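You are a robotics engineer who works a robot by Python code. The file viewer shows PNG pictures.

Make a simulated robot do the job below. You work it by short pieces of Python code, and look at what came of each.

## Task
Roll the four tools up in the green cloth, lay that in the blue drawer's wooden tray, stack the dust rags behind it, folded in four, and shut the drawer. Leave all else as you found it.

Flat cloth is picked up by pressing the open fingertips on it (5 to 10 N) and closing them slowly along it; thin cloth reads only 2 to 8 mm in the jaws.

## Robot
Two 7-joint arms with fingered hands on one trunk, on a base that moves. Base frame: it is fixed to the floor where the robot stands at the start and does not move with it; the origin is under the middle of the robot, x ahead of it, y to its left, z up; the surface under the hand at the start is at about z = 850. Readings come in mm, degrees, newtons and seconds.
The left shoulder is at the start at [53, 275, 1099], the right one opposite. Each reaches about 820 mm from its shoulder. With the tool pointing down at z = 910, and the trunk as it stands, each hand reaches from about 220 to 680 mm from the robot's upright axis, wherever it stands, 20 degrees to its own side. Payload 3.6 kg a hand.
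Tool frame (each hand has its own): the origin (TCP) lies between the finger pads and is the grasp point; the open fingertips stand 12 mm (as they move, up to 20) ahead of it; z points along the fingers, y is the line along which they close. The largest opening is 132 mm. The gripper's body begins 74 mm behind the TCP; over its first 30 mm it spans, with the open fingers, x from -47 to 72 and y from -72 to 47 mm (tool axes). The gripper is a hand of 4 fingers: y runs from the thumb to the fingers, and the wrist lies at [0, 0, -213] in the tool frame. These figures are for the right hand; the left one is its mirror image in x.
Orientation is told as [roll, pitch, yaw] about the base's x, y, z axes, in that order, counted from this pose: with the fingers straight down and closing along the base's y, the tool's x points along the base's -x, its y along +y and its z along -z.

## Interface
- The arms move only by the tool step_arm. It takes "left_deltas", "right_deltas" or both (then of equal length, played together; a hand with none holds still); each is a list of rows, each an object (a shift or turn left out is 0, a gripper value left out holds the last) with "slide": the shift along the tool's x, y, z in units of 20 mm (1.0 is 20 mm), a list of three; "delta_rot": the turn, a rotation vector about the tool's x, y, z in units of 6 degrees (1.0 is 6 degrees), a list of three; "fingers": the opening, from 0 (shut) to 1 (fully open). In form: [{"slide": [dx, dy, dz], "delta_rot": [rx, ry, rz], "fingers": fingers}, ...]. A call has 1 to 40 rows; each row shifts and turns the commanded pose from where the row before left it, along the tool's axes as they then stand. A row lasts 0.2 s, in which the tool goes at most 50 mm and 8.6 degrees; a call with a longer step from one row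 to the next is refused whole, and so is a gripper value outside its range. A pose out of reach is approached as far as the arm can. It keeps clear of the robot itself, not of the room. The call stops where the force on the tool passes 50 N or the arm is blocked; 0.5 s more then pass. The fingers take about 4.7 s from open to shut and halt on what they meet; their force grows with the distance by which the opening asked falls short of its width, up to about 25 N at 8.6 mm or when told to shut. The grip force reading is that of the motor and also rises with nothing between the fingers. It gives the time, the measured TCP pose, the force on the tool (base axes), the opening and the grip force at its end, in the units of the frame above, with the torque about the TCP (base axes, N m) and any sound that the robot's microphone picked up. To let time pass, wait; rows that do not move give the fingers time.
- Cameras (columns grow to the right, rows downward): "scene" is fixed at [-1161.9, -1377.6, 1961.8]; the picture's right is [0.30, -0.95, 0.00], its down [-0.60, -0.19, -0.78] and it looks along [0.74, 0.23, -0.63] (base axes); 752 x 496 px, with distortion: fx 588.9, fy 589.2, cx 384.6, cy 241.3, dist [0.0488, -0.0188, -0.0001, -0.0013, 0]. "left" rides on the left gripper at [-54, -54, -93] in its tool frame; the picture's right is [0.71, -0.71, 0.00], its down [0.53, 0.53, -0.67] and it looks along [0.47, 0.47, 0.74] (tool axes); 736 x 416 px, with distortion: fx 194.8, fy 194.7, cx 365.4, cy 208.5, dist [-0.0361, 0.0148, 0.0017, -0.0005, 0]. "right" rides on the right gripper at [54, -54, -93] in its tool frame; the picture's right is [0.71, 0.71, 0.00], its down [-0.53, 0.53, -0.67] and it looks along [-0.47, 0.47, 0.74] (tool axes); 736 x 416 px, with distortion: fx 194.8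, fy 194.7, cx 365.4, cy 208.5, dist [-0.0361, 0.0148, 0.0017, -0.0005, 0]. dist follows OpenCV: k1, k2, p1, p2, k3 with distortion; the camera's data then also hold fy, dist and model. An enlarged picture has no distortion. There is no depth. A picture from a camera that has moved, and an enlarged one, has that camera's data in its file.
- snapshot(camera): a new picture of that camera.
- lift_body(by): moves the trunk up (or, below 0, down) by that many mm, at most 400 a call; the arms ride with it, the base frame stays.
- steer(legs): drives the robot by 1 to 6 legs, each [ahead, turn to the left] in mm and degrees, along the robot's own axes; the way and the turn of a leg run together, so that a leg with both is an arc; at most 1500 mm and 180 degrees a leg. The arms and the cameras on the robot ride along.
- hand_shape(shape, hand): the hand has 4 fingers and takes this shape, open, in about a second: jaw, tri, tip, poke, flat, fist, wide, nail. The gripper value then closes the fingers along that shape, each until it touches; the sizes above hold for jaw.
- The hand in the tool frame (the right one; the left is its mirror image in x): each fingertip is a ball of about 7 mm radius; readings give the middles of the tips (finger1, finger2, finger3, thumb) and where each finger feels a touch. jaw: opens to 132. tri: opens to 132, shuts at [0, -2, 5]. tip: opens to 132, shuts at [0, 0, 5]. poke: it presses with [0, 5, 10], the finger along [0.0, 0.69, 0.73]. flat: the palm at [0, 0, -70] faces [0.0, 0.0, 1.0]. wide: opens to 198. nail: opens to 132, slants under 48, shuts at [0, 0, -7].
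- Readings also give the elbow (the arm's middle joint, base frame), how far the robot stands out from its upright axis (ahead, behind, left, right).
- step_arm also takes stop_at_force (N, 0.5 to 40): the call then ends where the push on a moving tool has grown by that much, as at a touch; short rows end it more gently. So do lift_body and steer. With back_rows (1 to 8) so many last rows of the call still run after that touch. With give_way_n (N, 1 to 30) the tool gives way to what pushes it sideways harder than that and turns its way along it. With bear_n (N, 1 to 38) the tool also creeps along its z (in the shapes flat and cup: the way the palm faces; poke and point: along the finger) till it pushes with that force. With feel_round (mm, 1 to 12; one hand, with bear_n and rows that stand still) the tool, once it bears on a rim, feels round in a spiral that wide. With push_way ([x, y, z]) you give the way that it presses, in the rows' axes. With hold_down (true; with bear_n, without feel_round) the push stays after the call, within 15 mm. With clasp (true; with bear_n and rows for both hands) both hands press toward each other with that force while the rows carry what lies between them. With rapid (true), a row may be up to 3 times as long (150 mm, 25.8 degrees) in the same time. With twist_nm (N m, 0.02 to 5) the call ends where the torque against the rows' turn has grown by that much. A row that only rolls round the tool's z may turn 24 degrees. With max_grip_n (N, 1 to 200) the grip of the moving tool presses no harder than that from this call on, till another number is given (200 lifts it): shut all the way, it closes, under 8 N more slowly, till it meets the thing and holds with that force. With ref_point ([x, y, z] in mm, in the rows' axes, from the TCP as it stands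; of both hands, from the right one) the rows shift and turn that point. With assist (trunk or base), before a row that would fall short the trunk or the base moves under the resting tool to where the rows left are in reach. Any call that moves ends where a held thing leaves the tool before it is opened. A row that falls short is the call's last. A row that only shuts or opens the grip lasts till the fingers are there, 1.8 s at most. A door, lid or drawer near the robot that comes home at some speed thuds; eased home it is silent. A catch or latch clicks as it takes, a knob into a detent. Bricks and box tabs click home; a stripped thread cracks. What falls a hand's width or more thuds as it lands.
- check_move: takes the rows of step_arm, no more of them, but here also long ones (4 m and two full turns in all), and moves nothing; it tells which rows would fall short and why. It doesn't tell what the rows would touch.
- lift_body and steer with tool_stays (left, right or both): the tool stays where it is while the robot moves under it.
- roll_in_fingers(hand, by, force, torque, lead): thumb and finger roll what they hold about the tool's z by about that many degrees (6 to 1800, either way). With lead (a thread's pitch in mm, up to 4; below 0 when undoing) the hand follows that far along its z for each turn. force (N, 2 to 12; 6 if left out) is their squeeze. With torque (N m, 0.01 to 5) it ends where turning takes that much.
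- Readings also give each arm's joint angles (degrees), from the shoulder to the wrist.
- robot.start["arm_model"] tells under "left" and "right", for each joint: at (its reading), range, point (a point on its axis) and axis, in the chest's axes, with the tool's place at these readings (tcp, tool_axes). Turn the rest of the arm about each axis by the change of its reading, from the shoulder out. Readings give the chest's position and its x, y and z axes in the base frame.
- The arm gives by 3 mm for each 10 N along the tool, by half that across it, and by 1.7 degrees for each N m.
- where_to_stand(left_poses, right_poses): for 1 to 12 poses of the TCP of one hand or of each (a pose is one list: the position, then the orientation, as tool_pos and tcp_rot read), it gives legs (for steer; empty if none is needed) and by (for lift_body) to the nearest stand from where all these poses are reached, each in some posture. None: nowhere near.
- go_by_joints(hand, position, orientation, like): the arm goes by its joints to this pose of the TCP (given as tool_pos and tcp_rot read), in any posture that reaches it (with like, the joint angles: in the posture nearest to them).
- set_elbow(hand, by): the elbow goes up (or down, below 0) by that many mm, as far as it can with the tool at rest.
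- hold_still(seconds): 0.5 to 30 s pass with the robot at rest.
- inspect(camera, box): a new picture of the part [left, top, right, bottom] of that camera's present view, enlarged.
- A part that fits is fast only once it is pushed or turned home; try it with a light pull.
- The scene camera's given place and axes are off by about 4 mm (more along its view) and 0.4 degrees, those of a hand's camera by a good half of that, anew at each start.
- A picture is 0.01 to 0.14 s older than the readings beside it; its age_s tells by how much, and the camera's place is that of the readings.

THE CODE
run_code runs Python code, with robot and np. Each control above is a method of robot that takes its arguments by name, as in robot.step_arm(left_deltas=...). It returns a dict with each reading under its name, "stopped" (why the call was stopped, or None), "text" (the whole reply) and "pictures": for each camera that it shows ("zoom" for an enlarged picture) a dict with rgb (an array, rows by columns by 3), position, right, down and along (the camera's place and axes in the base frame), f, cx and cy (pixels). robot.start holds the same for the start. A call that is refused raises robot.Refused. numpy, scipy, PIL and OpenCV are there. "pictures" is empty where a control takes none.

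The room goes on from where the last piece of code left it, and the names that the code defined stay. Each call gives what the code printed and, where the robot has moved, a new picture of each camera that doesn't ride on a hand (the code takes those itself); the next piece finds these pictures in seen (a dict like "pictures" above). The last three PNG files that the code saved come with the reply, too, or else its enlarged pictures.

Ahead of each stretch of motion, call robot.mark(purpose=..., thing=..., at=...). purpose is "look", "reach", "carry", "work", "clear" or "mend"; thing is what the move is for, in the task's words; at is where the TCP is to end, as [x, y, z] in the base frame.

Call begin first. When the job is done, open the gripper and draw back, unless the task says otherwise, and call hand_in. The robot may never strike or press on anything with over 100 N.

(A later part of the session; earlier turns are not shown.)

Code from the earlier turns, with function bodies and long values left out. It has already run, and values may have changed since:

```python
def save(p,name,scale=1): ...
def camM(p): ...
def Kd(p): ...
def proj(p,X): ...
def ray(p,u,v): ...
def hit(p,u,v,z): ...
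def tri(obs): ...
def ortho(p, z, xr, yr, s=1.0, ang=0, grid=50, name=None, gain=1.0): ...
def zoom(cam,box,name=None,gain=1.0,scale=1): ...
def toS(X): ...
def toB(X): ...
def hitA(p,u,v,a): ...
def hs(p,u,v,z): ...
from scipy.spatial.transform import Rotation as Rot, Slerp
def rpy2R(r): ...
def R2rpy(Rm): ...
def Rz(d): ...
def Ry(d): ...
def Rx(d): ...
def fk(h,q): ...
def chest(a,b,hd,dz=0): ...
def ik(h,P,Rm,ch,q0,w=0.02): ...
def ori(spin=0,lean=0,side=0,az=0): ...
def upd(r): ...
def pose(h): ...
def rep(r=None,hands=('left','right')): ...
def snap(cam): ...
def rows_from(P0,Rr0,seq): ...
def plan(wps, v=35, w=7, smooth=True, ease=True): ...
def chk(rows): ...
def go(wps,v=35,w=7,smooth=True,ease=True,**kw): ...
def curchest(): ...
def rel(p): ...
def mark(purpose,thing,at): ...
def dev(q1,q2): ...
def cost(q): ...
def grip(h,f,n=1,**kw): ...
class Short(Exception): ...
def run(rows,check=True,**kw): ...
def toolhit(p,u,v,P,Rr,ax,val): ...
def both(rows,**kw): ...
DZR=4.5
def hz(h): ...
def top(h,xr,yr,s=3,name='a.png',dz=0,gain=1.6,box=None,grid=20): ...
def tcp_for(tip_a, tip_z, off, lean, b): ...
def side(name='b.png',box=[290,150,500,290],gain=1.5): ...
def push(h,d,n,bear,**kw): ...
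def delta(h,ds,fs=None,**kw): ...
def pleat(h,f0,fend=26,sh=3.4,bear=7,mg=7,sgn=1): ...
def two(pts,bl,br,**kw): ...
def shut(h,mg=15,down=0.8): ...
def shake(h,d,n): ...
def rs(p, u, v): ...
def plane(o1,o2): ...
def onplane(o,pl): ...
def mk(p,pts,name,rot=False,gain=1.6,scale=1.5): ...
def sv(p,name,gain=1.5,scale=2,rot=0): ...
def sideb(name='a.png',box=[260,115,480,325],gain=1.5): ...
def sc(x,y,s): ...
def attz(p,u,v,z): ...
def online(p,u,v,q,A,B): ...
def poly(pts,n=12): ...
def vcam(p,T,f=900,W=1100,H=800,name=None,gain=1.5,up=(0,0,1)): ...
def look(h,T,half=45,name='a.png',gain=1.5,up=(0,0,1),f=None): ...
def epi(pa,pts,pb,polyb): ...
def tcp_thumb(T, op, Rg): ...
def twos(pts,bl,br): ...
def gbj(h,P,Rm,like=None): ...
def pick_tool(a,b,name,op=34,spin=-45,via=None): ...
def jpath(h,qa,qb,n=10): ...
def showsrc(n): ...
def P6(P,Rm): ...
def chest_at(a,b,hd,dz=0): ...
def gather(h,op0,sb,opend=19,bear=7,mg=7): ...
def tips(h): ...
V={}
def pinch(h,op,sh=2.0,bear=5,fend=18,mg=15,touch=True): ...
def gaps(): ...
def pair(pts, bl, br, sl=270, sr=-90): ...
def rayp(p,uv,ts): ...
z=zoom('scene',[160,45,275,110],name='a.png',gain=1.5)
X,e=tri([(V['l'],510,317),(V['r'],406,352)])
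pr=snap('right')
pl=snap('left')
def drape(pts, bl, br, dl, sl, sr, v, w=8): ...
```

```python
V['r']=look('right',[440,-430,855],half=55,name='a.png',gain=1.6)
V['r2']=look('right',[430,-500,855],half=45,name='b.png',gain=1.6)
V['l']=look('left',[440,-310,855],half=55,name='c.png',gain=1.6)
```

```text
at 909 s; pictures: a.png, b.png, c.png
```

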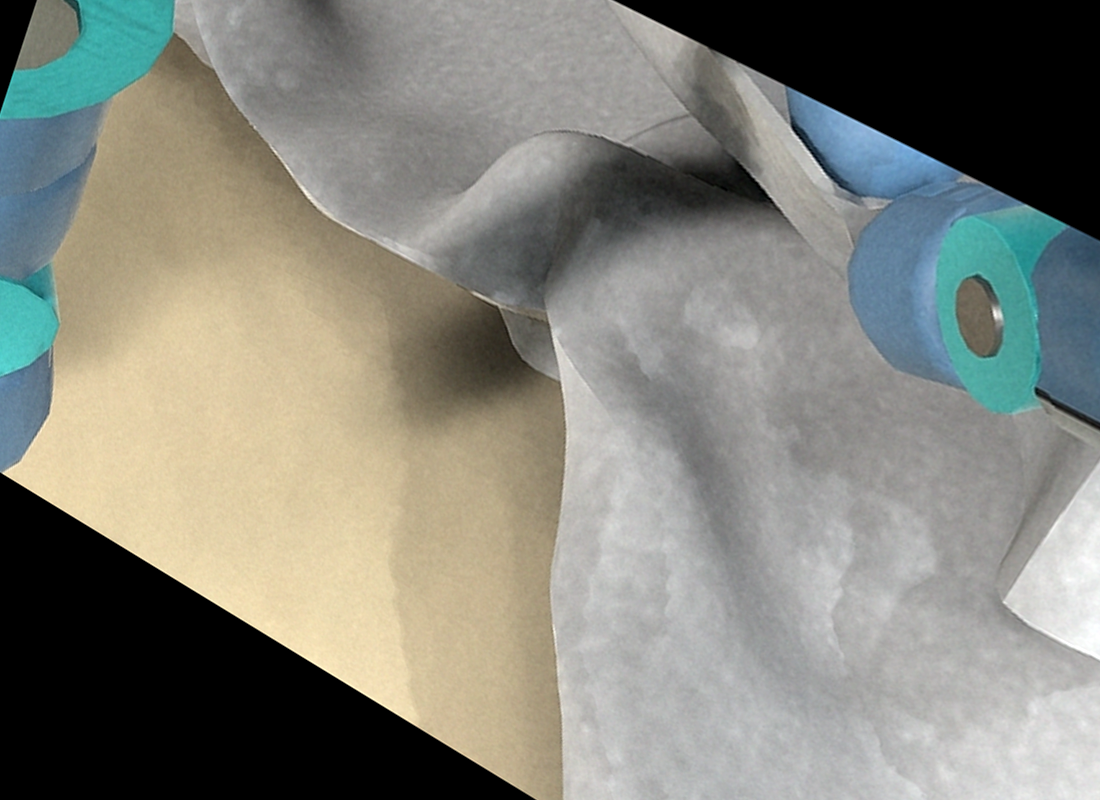

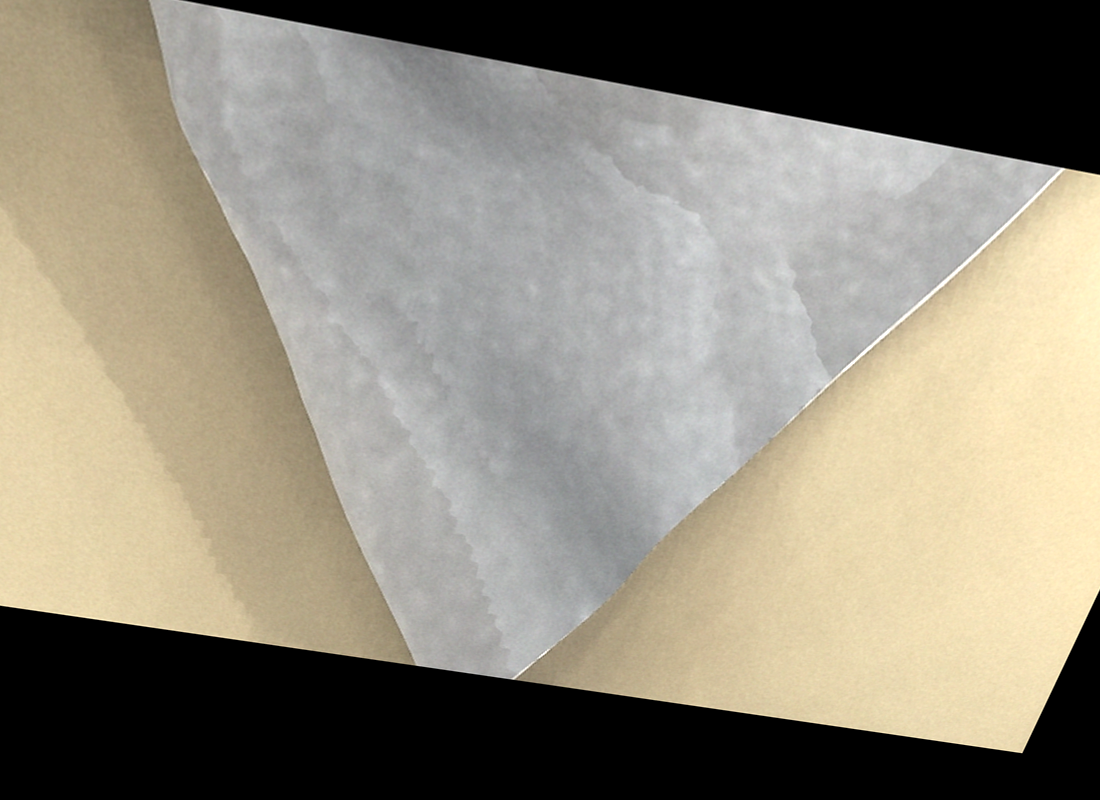

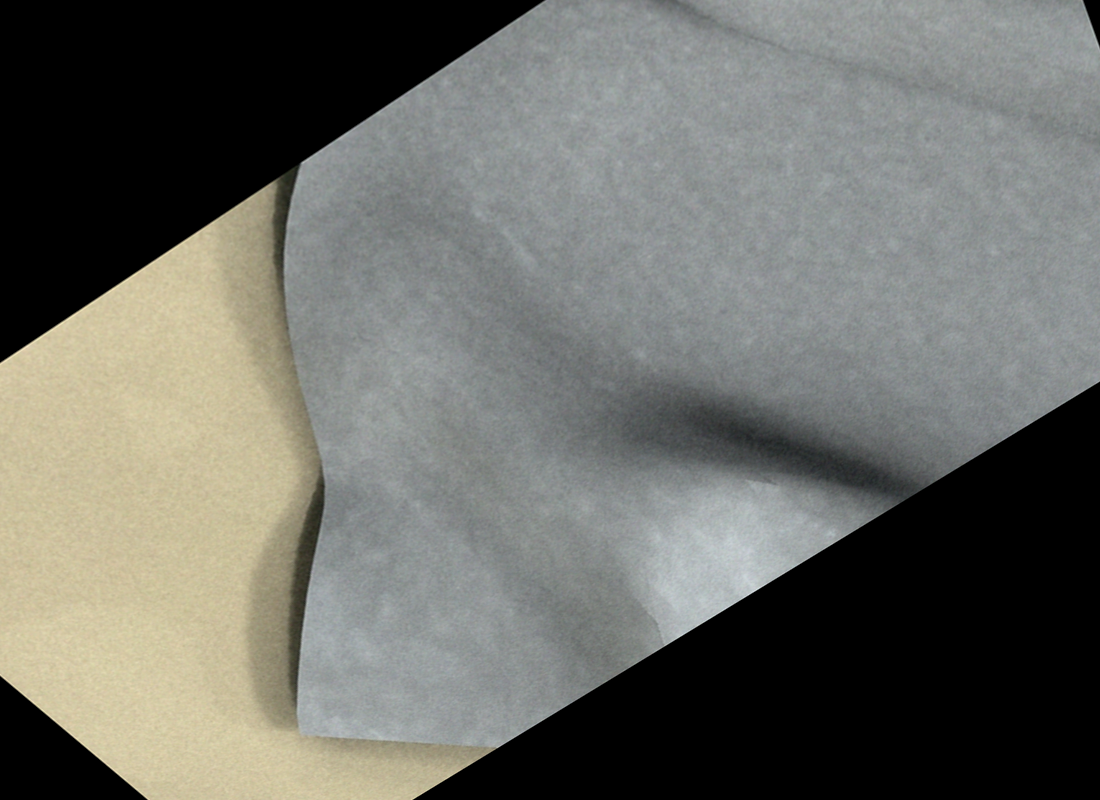

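```python
mark('mend','grey dust rag, first fold',[405,-372,1130])
r=drape([(462,960,18,6,6,15,60,-2),(440,1050,18,12,7,16,90,0),(405,1132,20,16,8,16,90,0)],-273,-468,16,270,-10,v=[18,26,20])
r=upd(robot.hold_still(seconds=0.6))
rep();gaps()
pr=snap('right');sv(pr,'c.png',gain=1.4,scale=2)
pl=snap('left');sv(pl,'b.png',gain=1.5,scale=2)
```

```text
t 912.7 stopped None
left [ 405.6 -272.3 1115.6] rpyS [ 19.7  -7.9 -90. ] F [ 2.3 -0.7  0.4] w 12.6 g 14.8 q [108  60 -56 117 105 -96  86] elb [ 298.   28. 1228.]
right [ 404.7 -466.7 1136.2] rpyS [ 18.5 -12.4 -14.1] F [-1.1  1.1  1.9] w 9.4 g 8.1 q [105  48 -48 110 103 -98  14] elb [ 349. -784. 1212.]
base [  14.4 -408.3] 1.2 chest z 1075.3
gaps [12.9, 12.9]
at 915 s; pictures: scene, c.png, b.png
```

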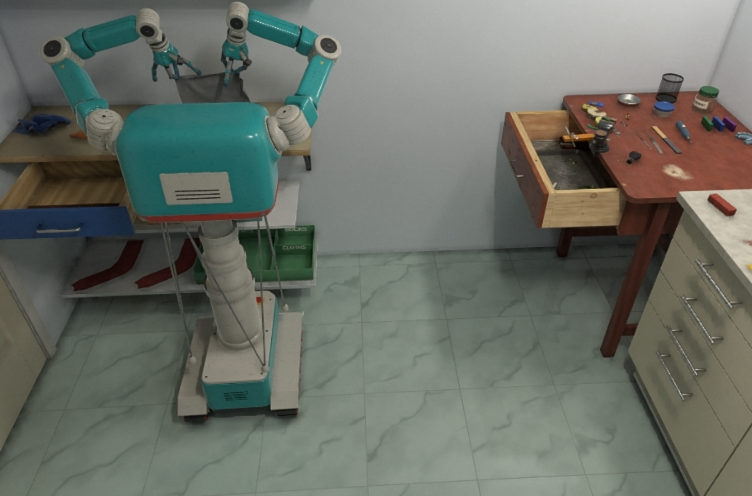

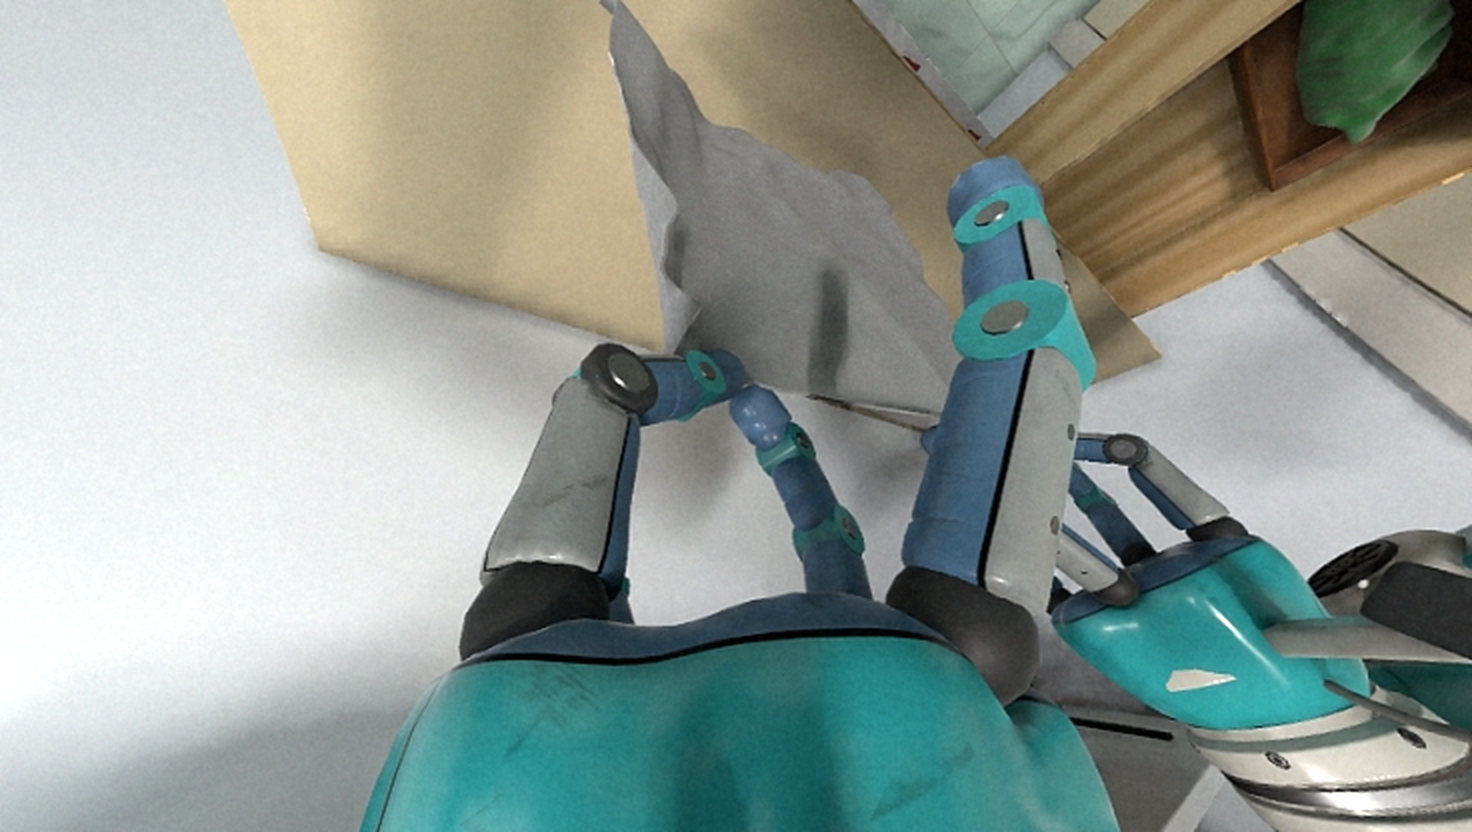

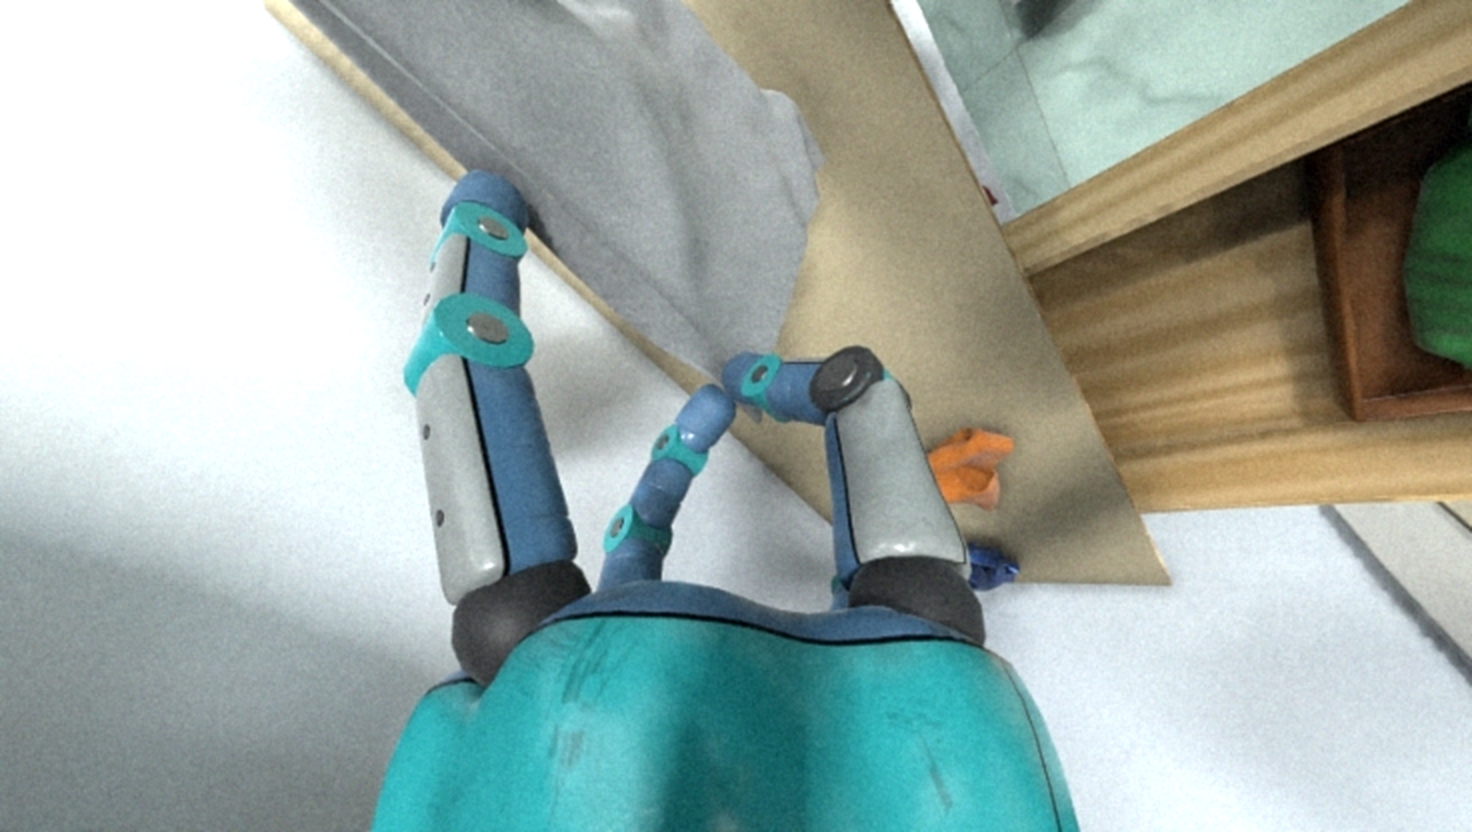

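```python
mark('work','grey dust rag, first fold',[495,-372,912])
r=drape([(350,1125,10,8,8,16,90,0),(330,1098,5,4,8,16,90,0),(340,1070,4,3,8,16,90,0),(420,1060,6,5,8,16,90,0),(505,1022,8,8,8,16,85,0),(596,958,12,12,8,16,85,0),(578,962,14,10,8,16,78,0),(538,948,17,6,7,15,58,-2),(498,915,20,3,5,14,32,-4)],-273,-468,16,270,-10,v=[18,12,12,22,24,22,14,16,16])
rep();gaps()
top('left',(400,660),(-560,-200),s=3,name='a.png',dz=2,gain=1.5)
top('right',(400,660),(-560,-200),s=3,name='b.png',dz=2,gain=1.5)
```

```text
t 921.7 stopped None
left [ 511.8 -278.2  907.1] rpyS [ 20.   -5.4 -90.1] F [ 2.1 -0.8  0.3] w 12.6 g 15.1 q [ 87  50 -72 109  75 -79  79] elb [ 340.   14. 1114.]
right [ 498.1 -472.1  919.4] rpyS [ 14.6  -0.5 -10.7] F [-1.1  1.1  1.4] w 9.4 g 8.0 q [ 82  41 -60  97  89 -85  -7] elb [ 371. -786. 1080.]
base [  14.4 -408.3] 1.2 chest z 1074.7
gaps [12.9, 12.9]
at 923 s; pictures: scene, a.png, b.png
```

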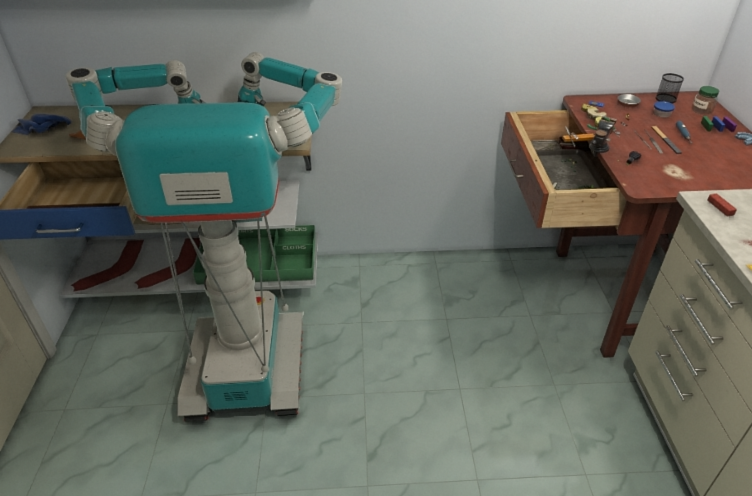

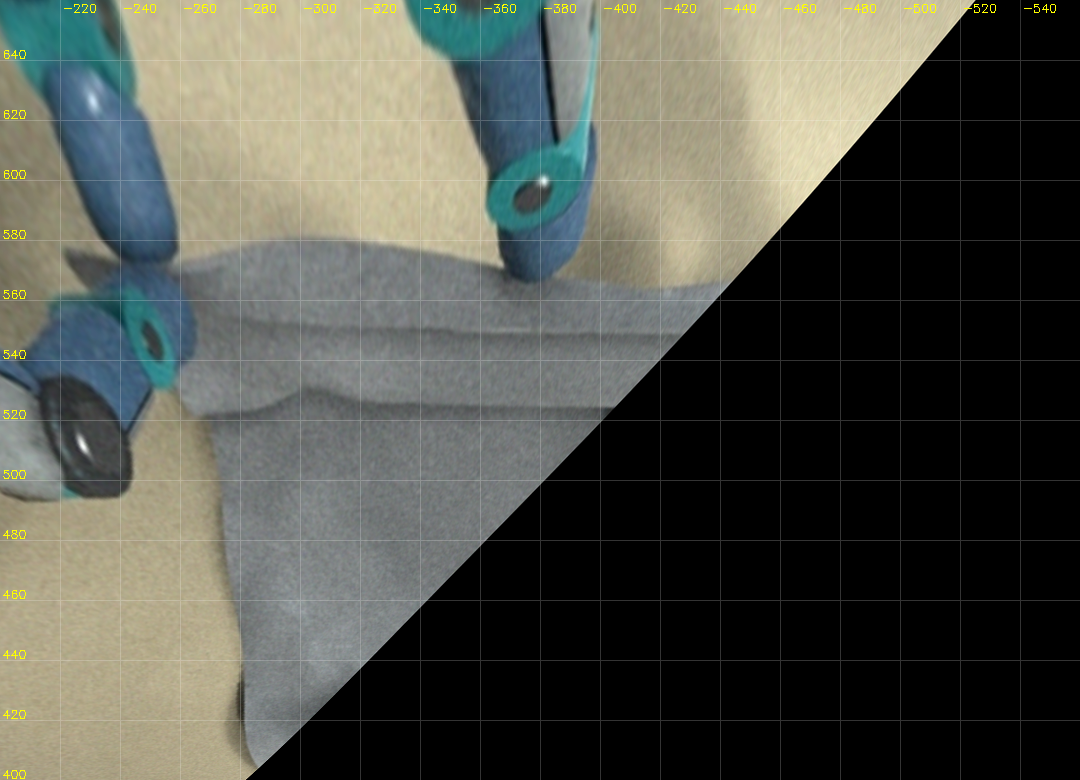

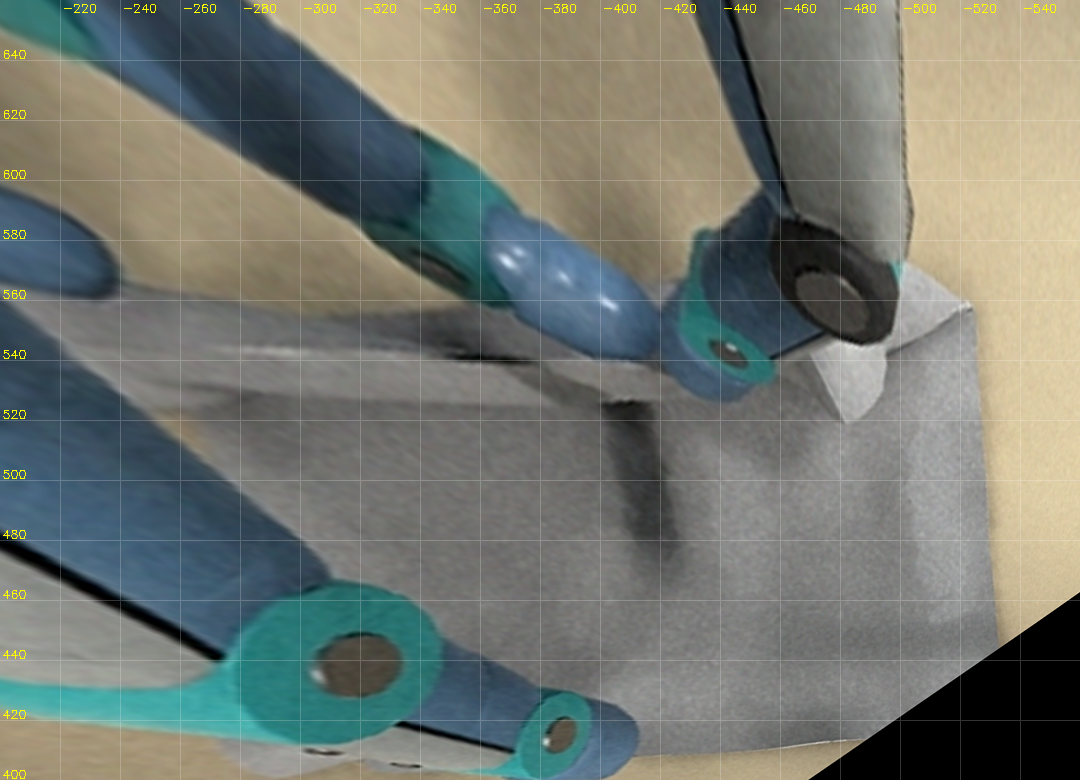

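```python
mark('work','grey dust rag, first fold',[430,-392,878])
r=go({'left':[([475,-286,903],ori(272,24,-4),None),([445,-292,887],ori(273,28,-2),None),([433,-294,876],ori(273,30,-1),None)],
      'right':[([466,-481,912],ori(-5,2,13),None),([438,-487,897],ori(0,0,12),None),([427,-489,884],ori(2,0,12),None)]},v=12)
rep();gaps()
top('left',(360,600),(-560,-220),s=3,name='a.png',dz=4,gain=1.5)
top('right',(360,600),(-580,-240),s=3,name='b.png',dz=4,gain=1.5)
look('right',[440,-500,860],half=70,name='c.png',gain=1.5)
```

```text
t 925.5 stopped None
left [ 433.7 -293.7  876.1] rpyS [ 30.3  -2.2 -87.3] F [ 1.8 -1.   0.3] w 12.6 g 15.0 q [ 86  45 -79 130  56 -89 106] elb [ 350.   -6. 1099.]
right [ 428.  -489.2  884.1] rpyS [11.6 -0.5  2.4] F [-0.8  1.6  1.2] w 9.4 g 7.6 q [ 77  45 -62 112  88 -85 -10] elb [ 359. -812. 1064.]
base [  14.4 -408.3] 1.2 chest z 1079.7
gaps [12.9, 12.9]
at 925 s; pictures: scene, a.png, b.png, c.png
```

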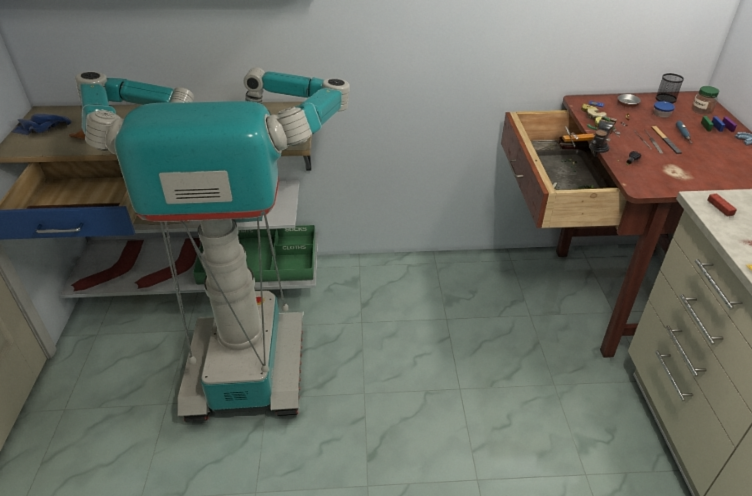

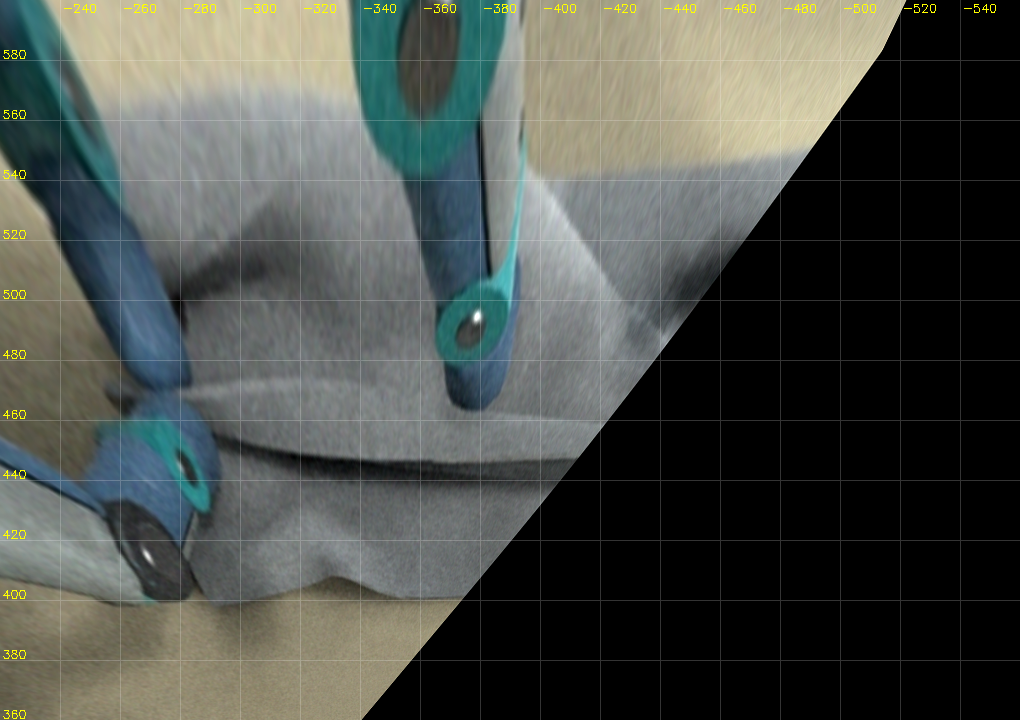

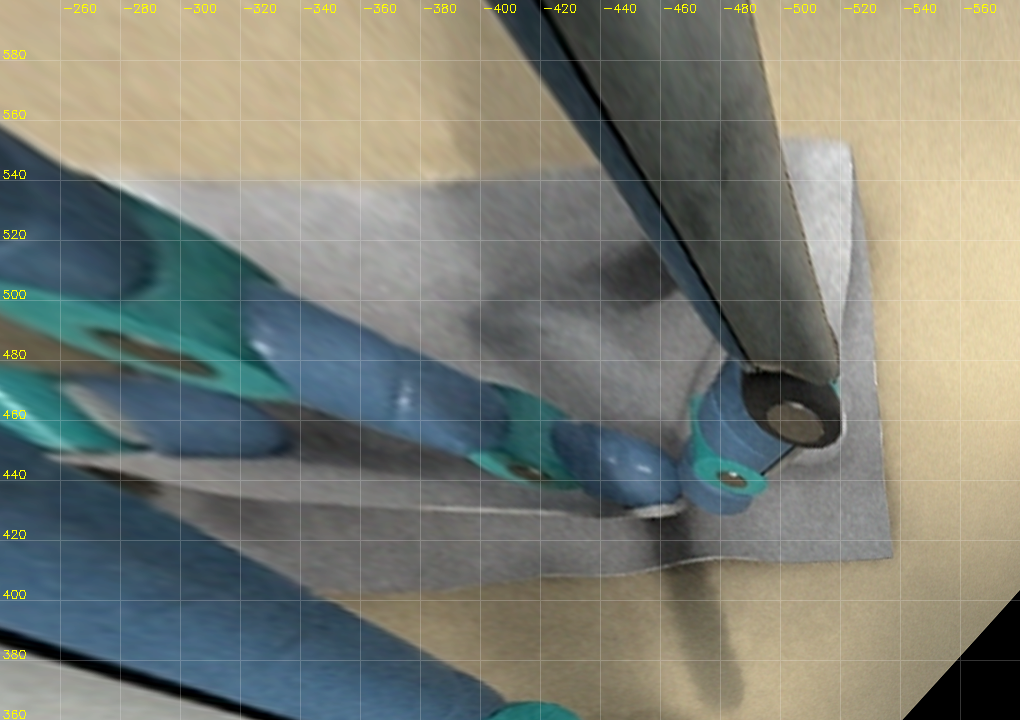

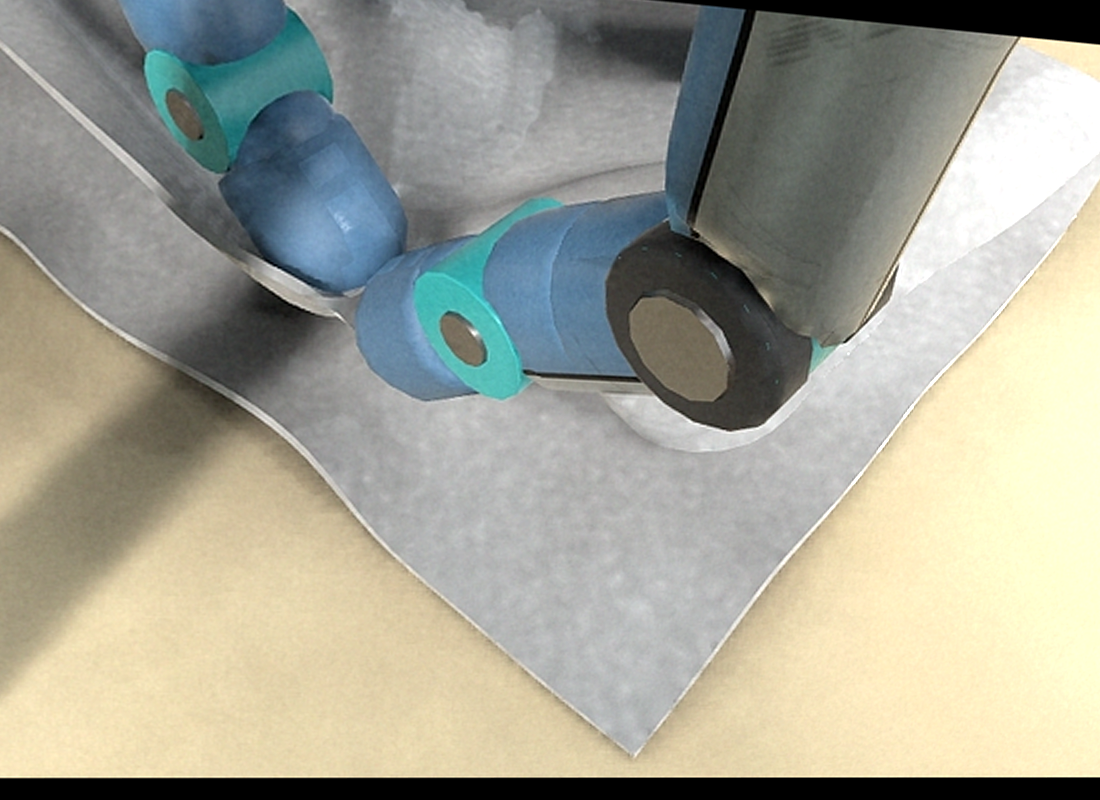

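```python
r=go({'left':[([420,-294,876],ori(273,12,0),None),([419,-294,868],ori(273,0,0),None)],
      'right':[([420,-490,880],ori(2,0,10),None),([418,-491,876],ori(2,0,8),None)]},v=8,w=7)
mark('clear','grey dust rag',[430,-392,930])
r=go({'left':[([417,-294,868],None,24),([415,-294,870],None,34)],'right':[([418,-495,876],None,24),([418,-500,878],None,36)]},v=2,ease=False)
r=go({'left':[([415,-294,890],None,34),([425,-290,945],ori(250,2,-3),34)],'right':[([418,-503,898],None,36),([430,-530,955],ori(0,2,8),36)]},v=22,w=8)
rep();gaps()
top('left',(360,600),(-560,-220),s=3,name='a.png',dz=5,gain=1.5)
top('right',(360,600),(-580,-240),s=3,name='b.png',dz=5,gain=1.5)
look('right',[460,-470,860],half=70,name='c.png',gain=1.5)
```

```text
t 930.8 stopped None
left [ 424.5 -289.5  944.8] rpyS [   2.9   -1.9 -110.2] F [ 2.  -0.2  0.2] w 34.2 g 0.0 q [ 90  48 -66 111  96 -91  61] elb [ 345.    0. 1133.]
right [ 429.7 -529.7  956. ] rpyS [ 8.  -2.2 -0.4] F [-0.8  0.9  1.1] w 34.6 g 0.1 q [ 83  52 -57 114  96 -93  -8] elb [ 350. -834. 1109.]
base [  14.4 -408.3] 1.2 chest z 1078.5
gaps [47.9, 48.7]
at 931 s; pictures: scene, a.png, b.png, c.png
```

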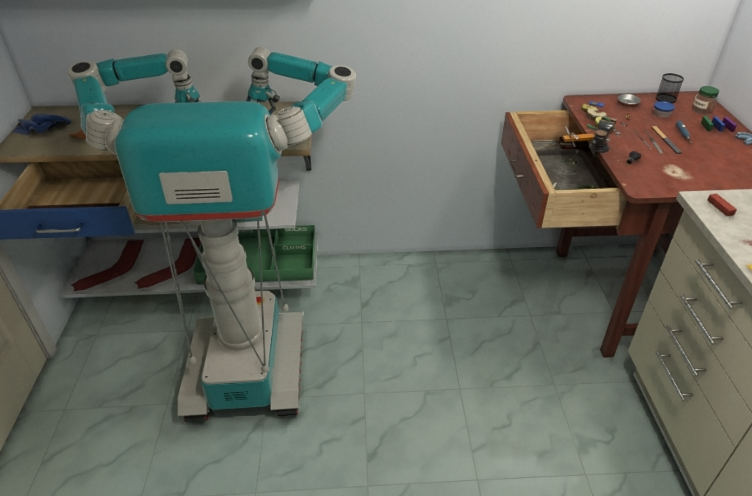

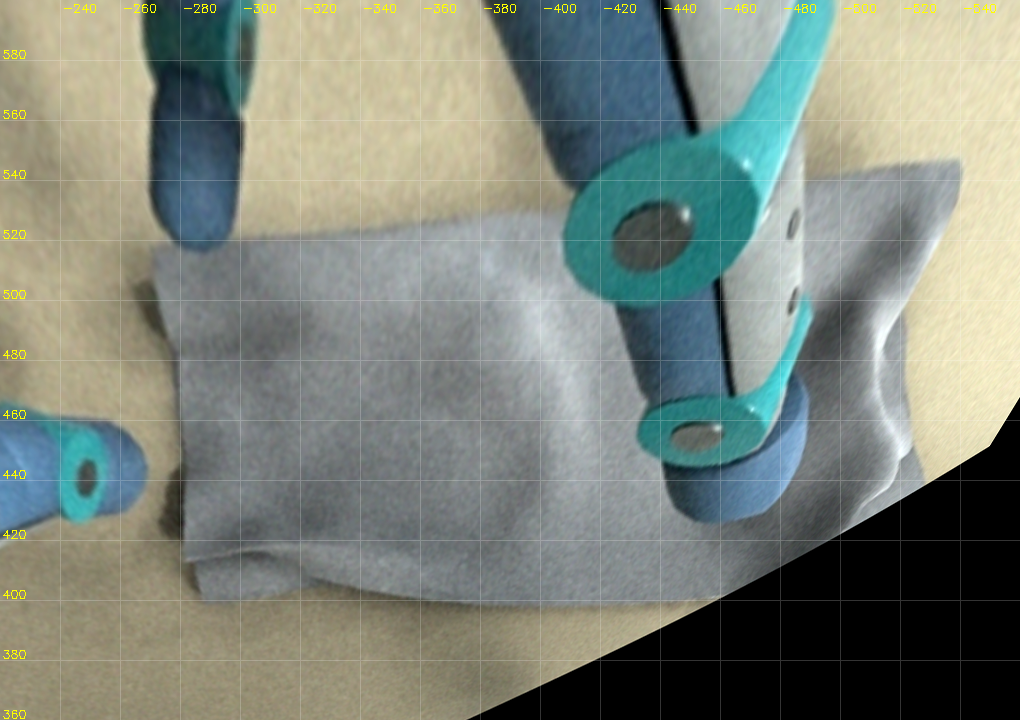

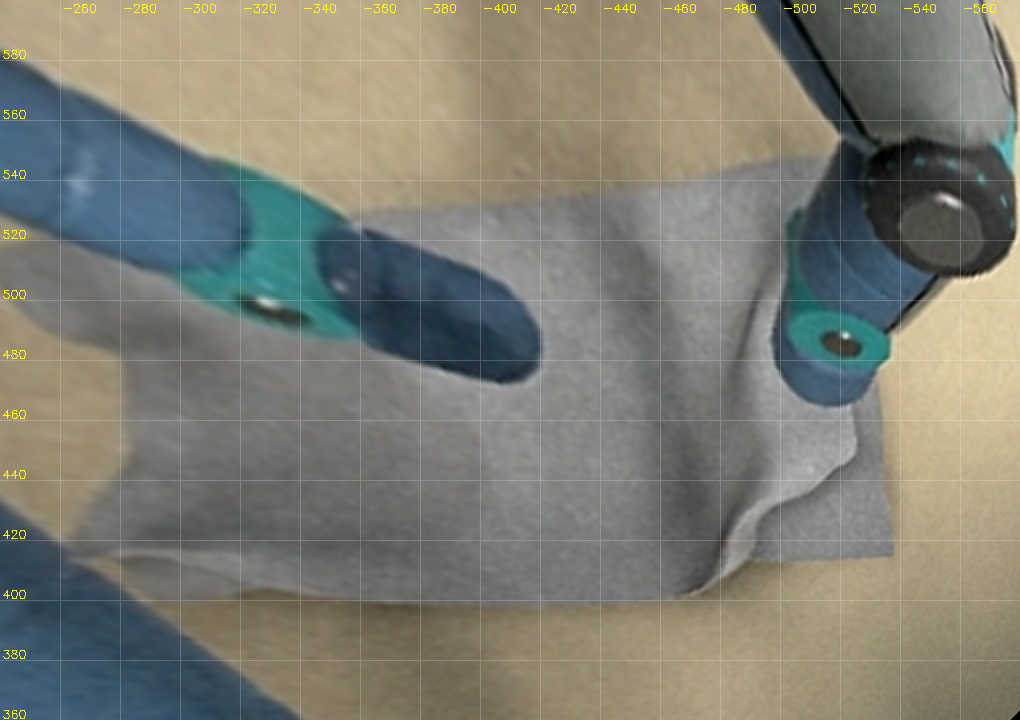

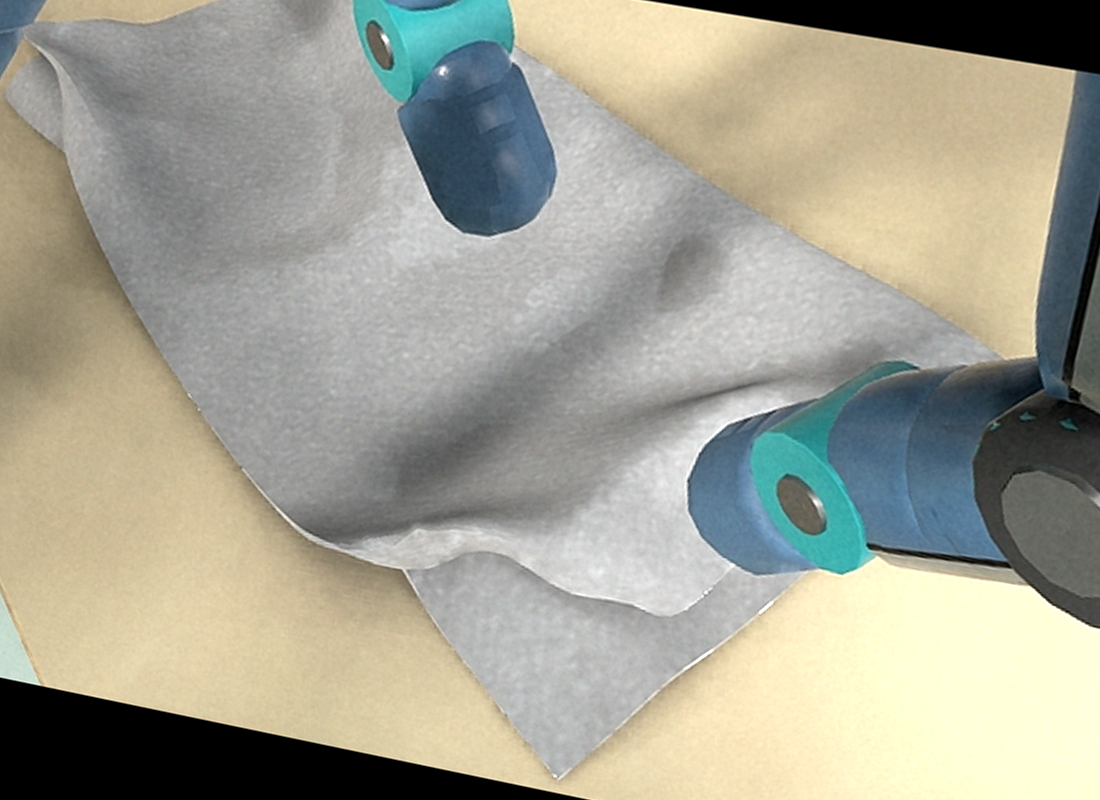

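```python
V['r']=look('right',[435,-500,862],half=28,name='a.png',gain=1.5)
V['l']=look('left',[440,-490,862],half=25,name='b.png',gain=1.5)
V['l2']=look('left',[440,-290,862],half=45,name='c.png',gain=1.5)
```

```text
at 931 s; pictures: a.png, b.png, c.png
```

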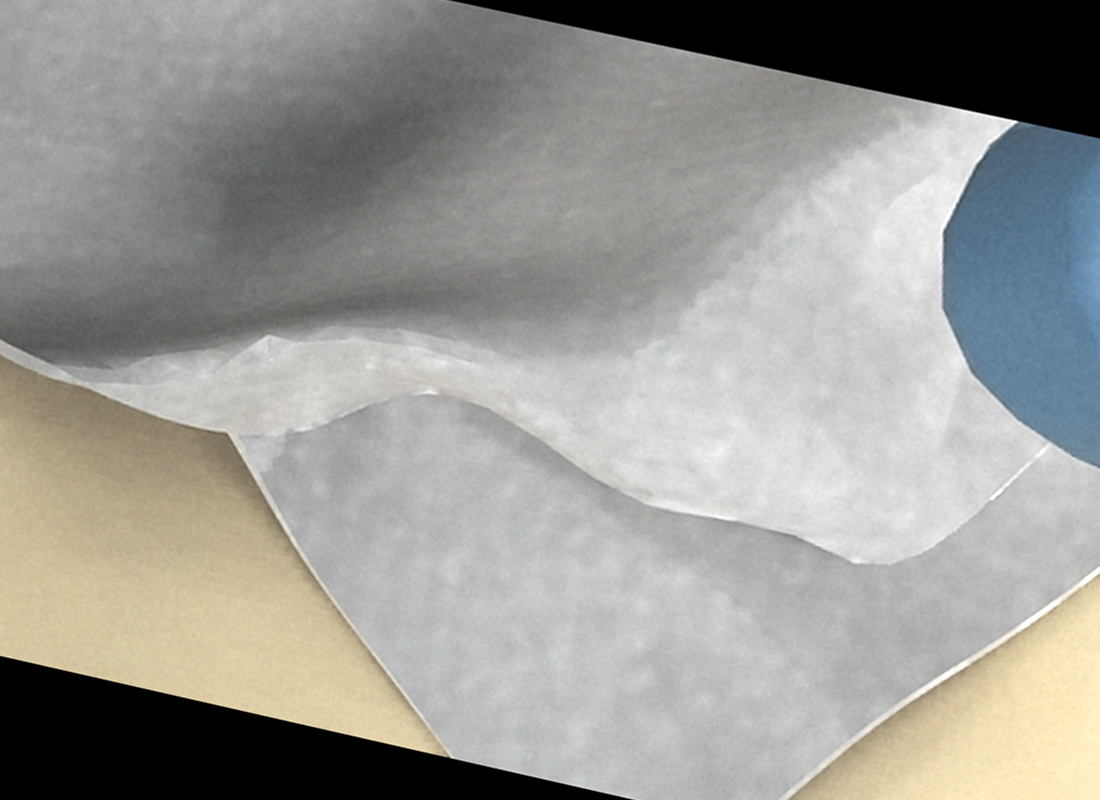

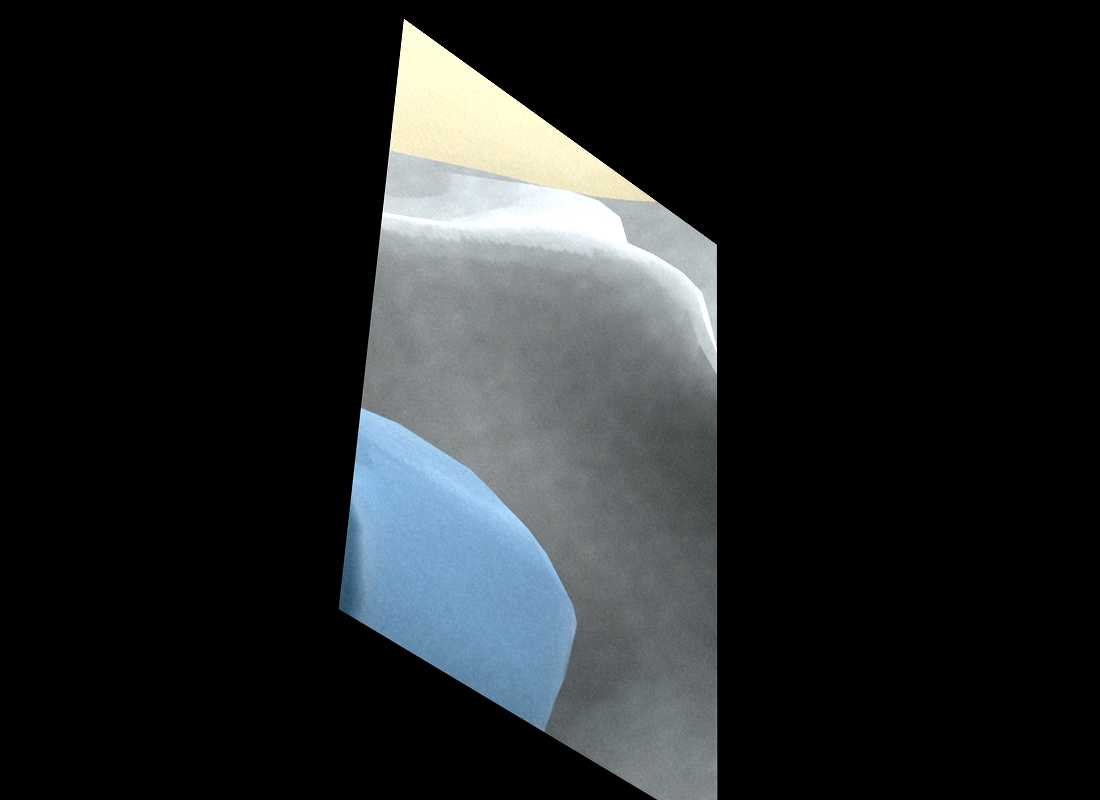

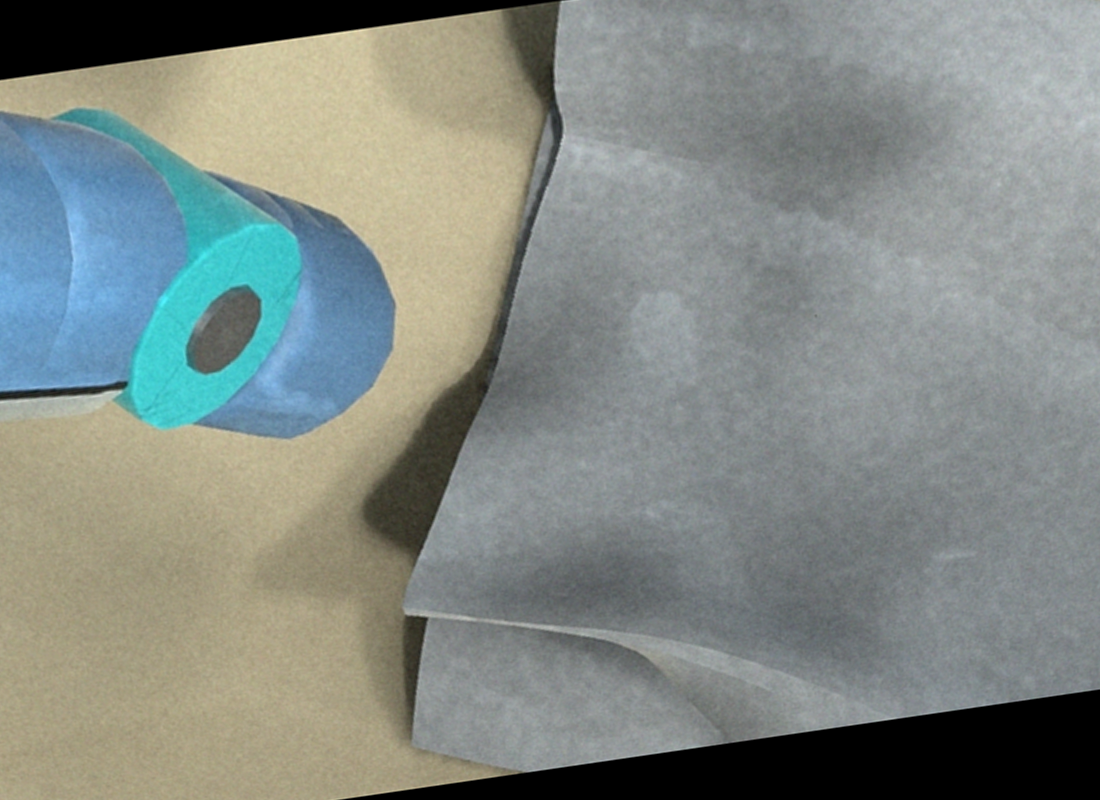

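```python
def orit(spin,tilt,az):
    # fingers tilted by 'tilt' toward azimuth az (S frame), after the spin about the vertical
    ax=toB(np.array([np.sin(np.radians(az)),-np.cos(np.radians(az)),0.]))
    return Rot.from_rotvec(ax*np.radians(tilt)).as_matrix()@ori(spin)
print(toS(orit(-45,50,45)[:,2]),toS(ori(0,30,0)[:,2]),toS(orit(0,30,0)[:,2]))
mark('mend','grey dust rag corner',[392,-535,888])
r=go({'right':[([405,-545,925],orit(-22,25,55),30),([392,-538,890],orit(-45,48,48),30)]},v=18,w=8)
rep(hands=('right',))
V['r2']=look('right',[430,-495,862],half=50,name='a.png',gain=1.5)
```

```text
[ 0.5  0.5 -0.6] [ 0.5 -0.  -0.9] [ 0.5  0.  -0.9]
Traceback (most recent call last):
  File "code258", line 7, in <module>
    r=go({'right':[([405,-545,925],orit(-22,25,55),30),([392,-538,890],orit(-45,48,48),30)]},v=18,w=8)
  File "code11", line 47, in go
    def go(wps,v=35,w=7,smooth=True,ease=True,**kw): return run(plan(wps,v,w,smooth,ease),**kw)
                                                            ~~~^^^^^^^^^^^^^^^^^^^^^^^^^^^^^^^^
  File "code21", line 9, in run
    if 'every row is in reach' not in t or 'fall short' in t: raise Short(t)
                                                              ^^^^^^^^^^^^^^
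Short: right hand would fall short: row 9 (row 9: joint 4 at its end (1 is at the shoulder); short by 4.0 mm and 3.0 degrees; another posture of the arm reaches the last pose; with assist the robot looks for a place from which the rows are in reach)
right fingertips at the last pose, as now bent (base frame): [[465.0, -336.0, 900.0], [564.0, -349.0, 905.0], [641.0, -412.0, 892.0], [550.0, -378.0, 868.0]]
at 931 s; pictures: scene
```

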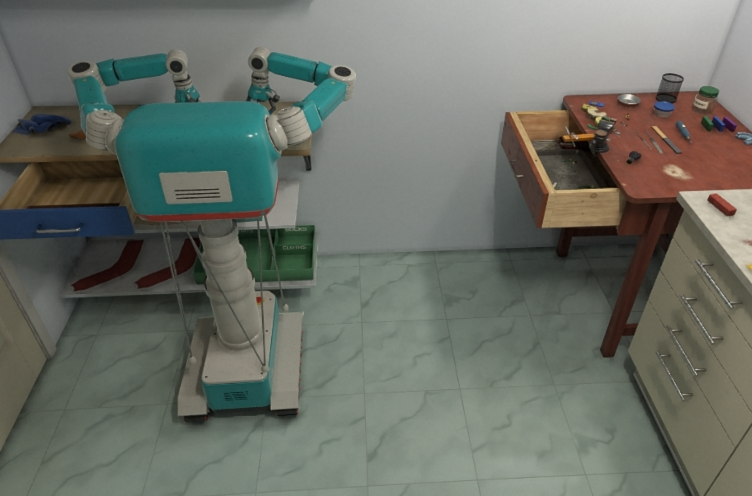

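```python
r=go({'right':[([412,-545,925],orit(-18,22,65),30),([402,-538,888],orit(-35,42,58),30)]},v=18,w=8)
rep(hands=('right',))
V['r2']=look('right',[430,-495,862],half=50,name='a.png',gain=1.5)
```

```text
t 932.8 stopped None
right [ 401.8 -537.6  887.6] rpyS [ 42.    2.2 -34.4] F [-1.7  0.9  2.4] w 28.8 g 0.1 q [ 50  67 -49 140  62 -58  30] elb [ 251. -937. 1022.]
base [  14.4 -408.3] 1.2 chest z 1078.6
at 933 s; pictures: scene, a.png
```

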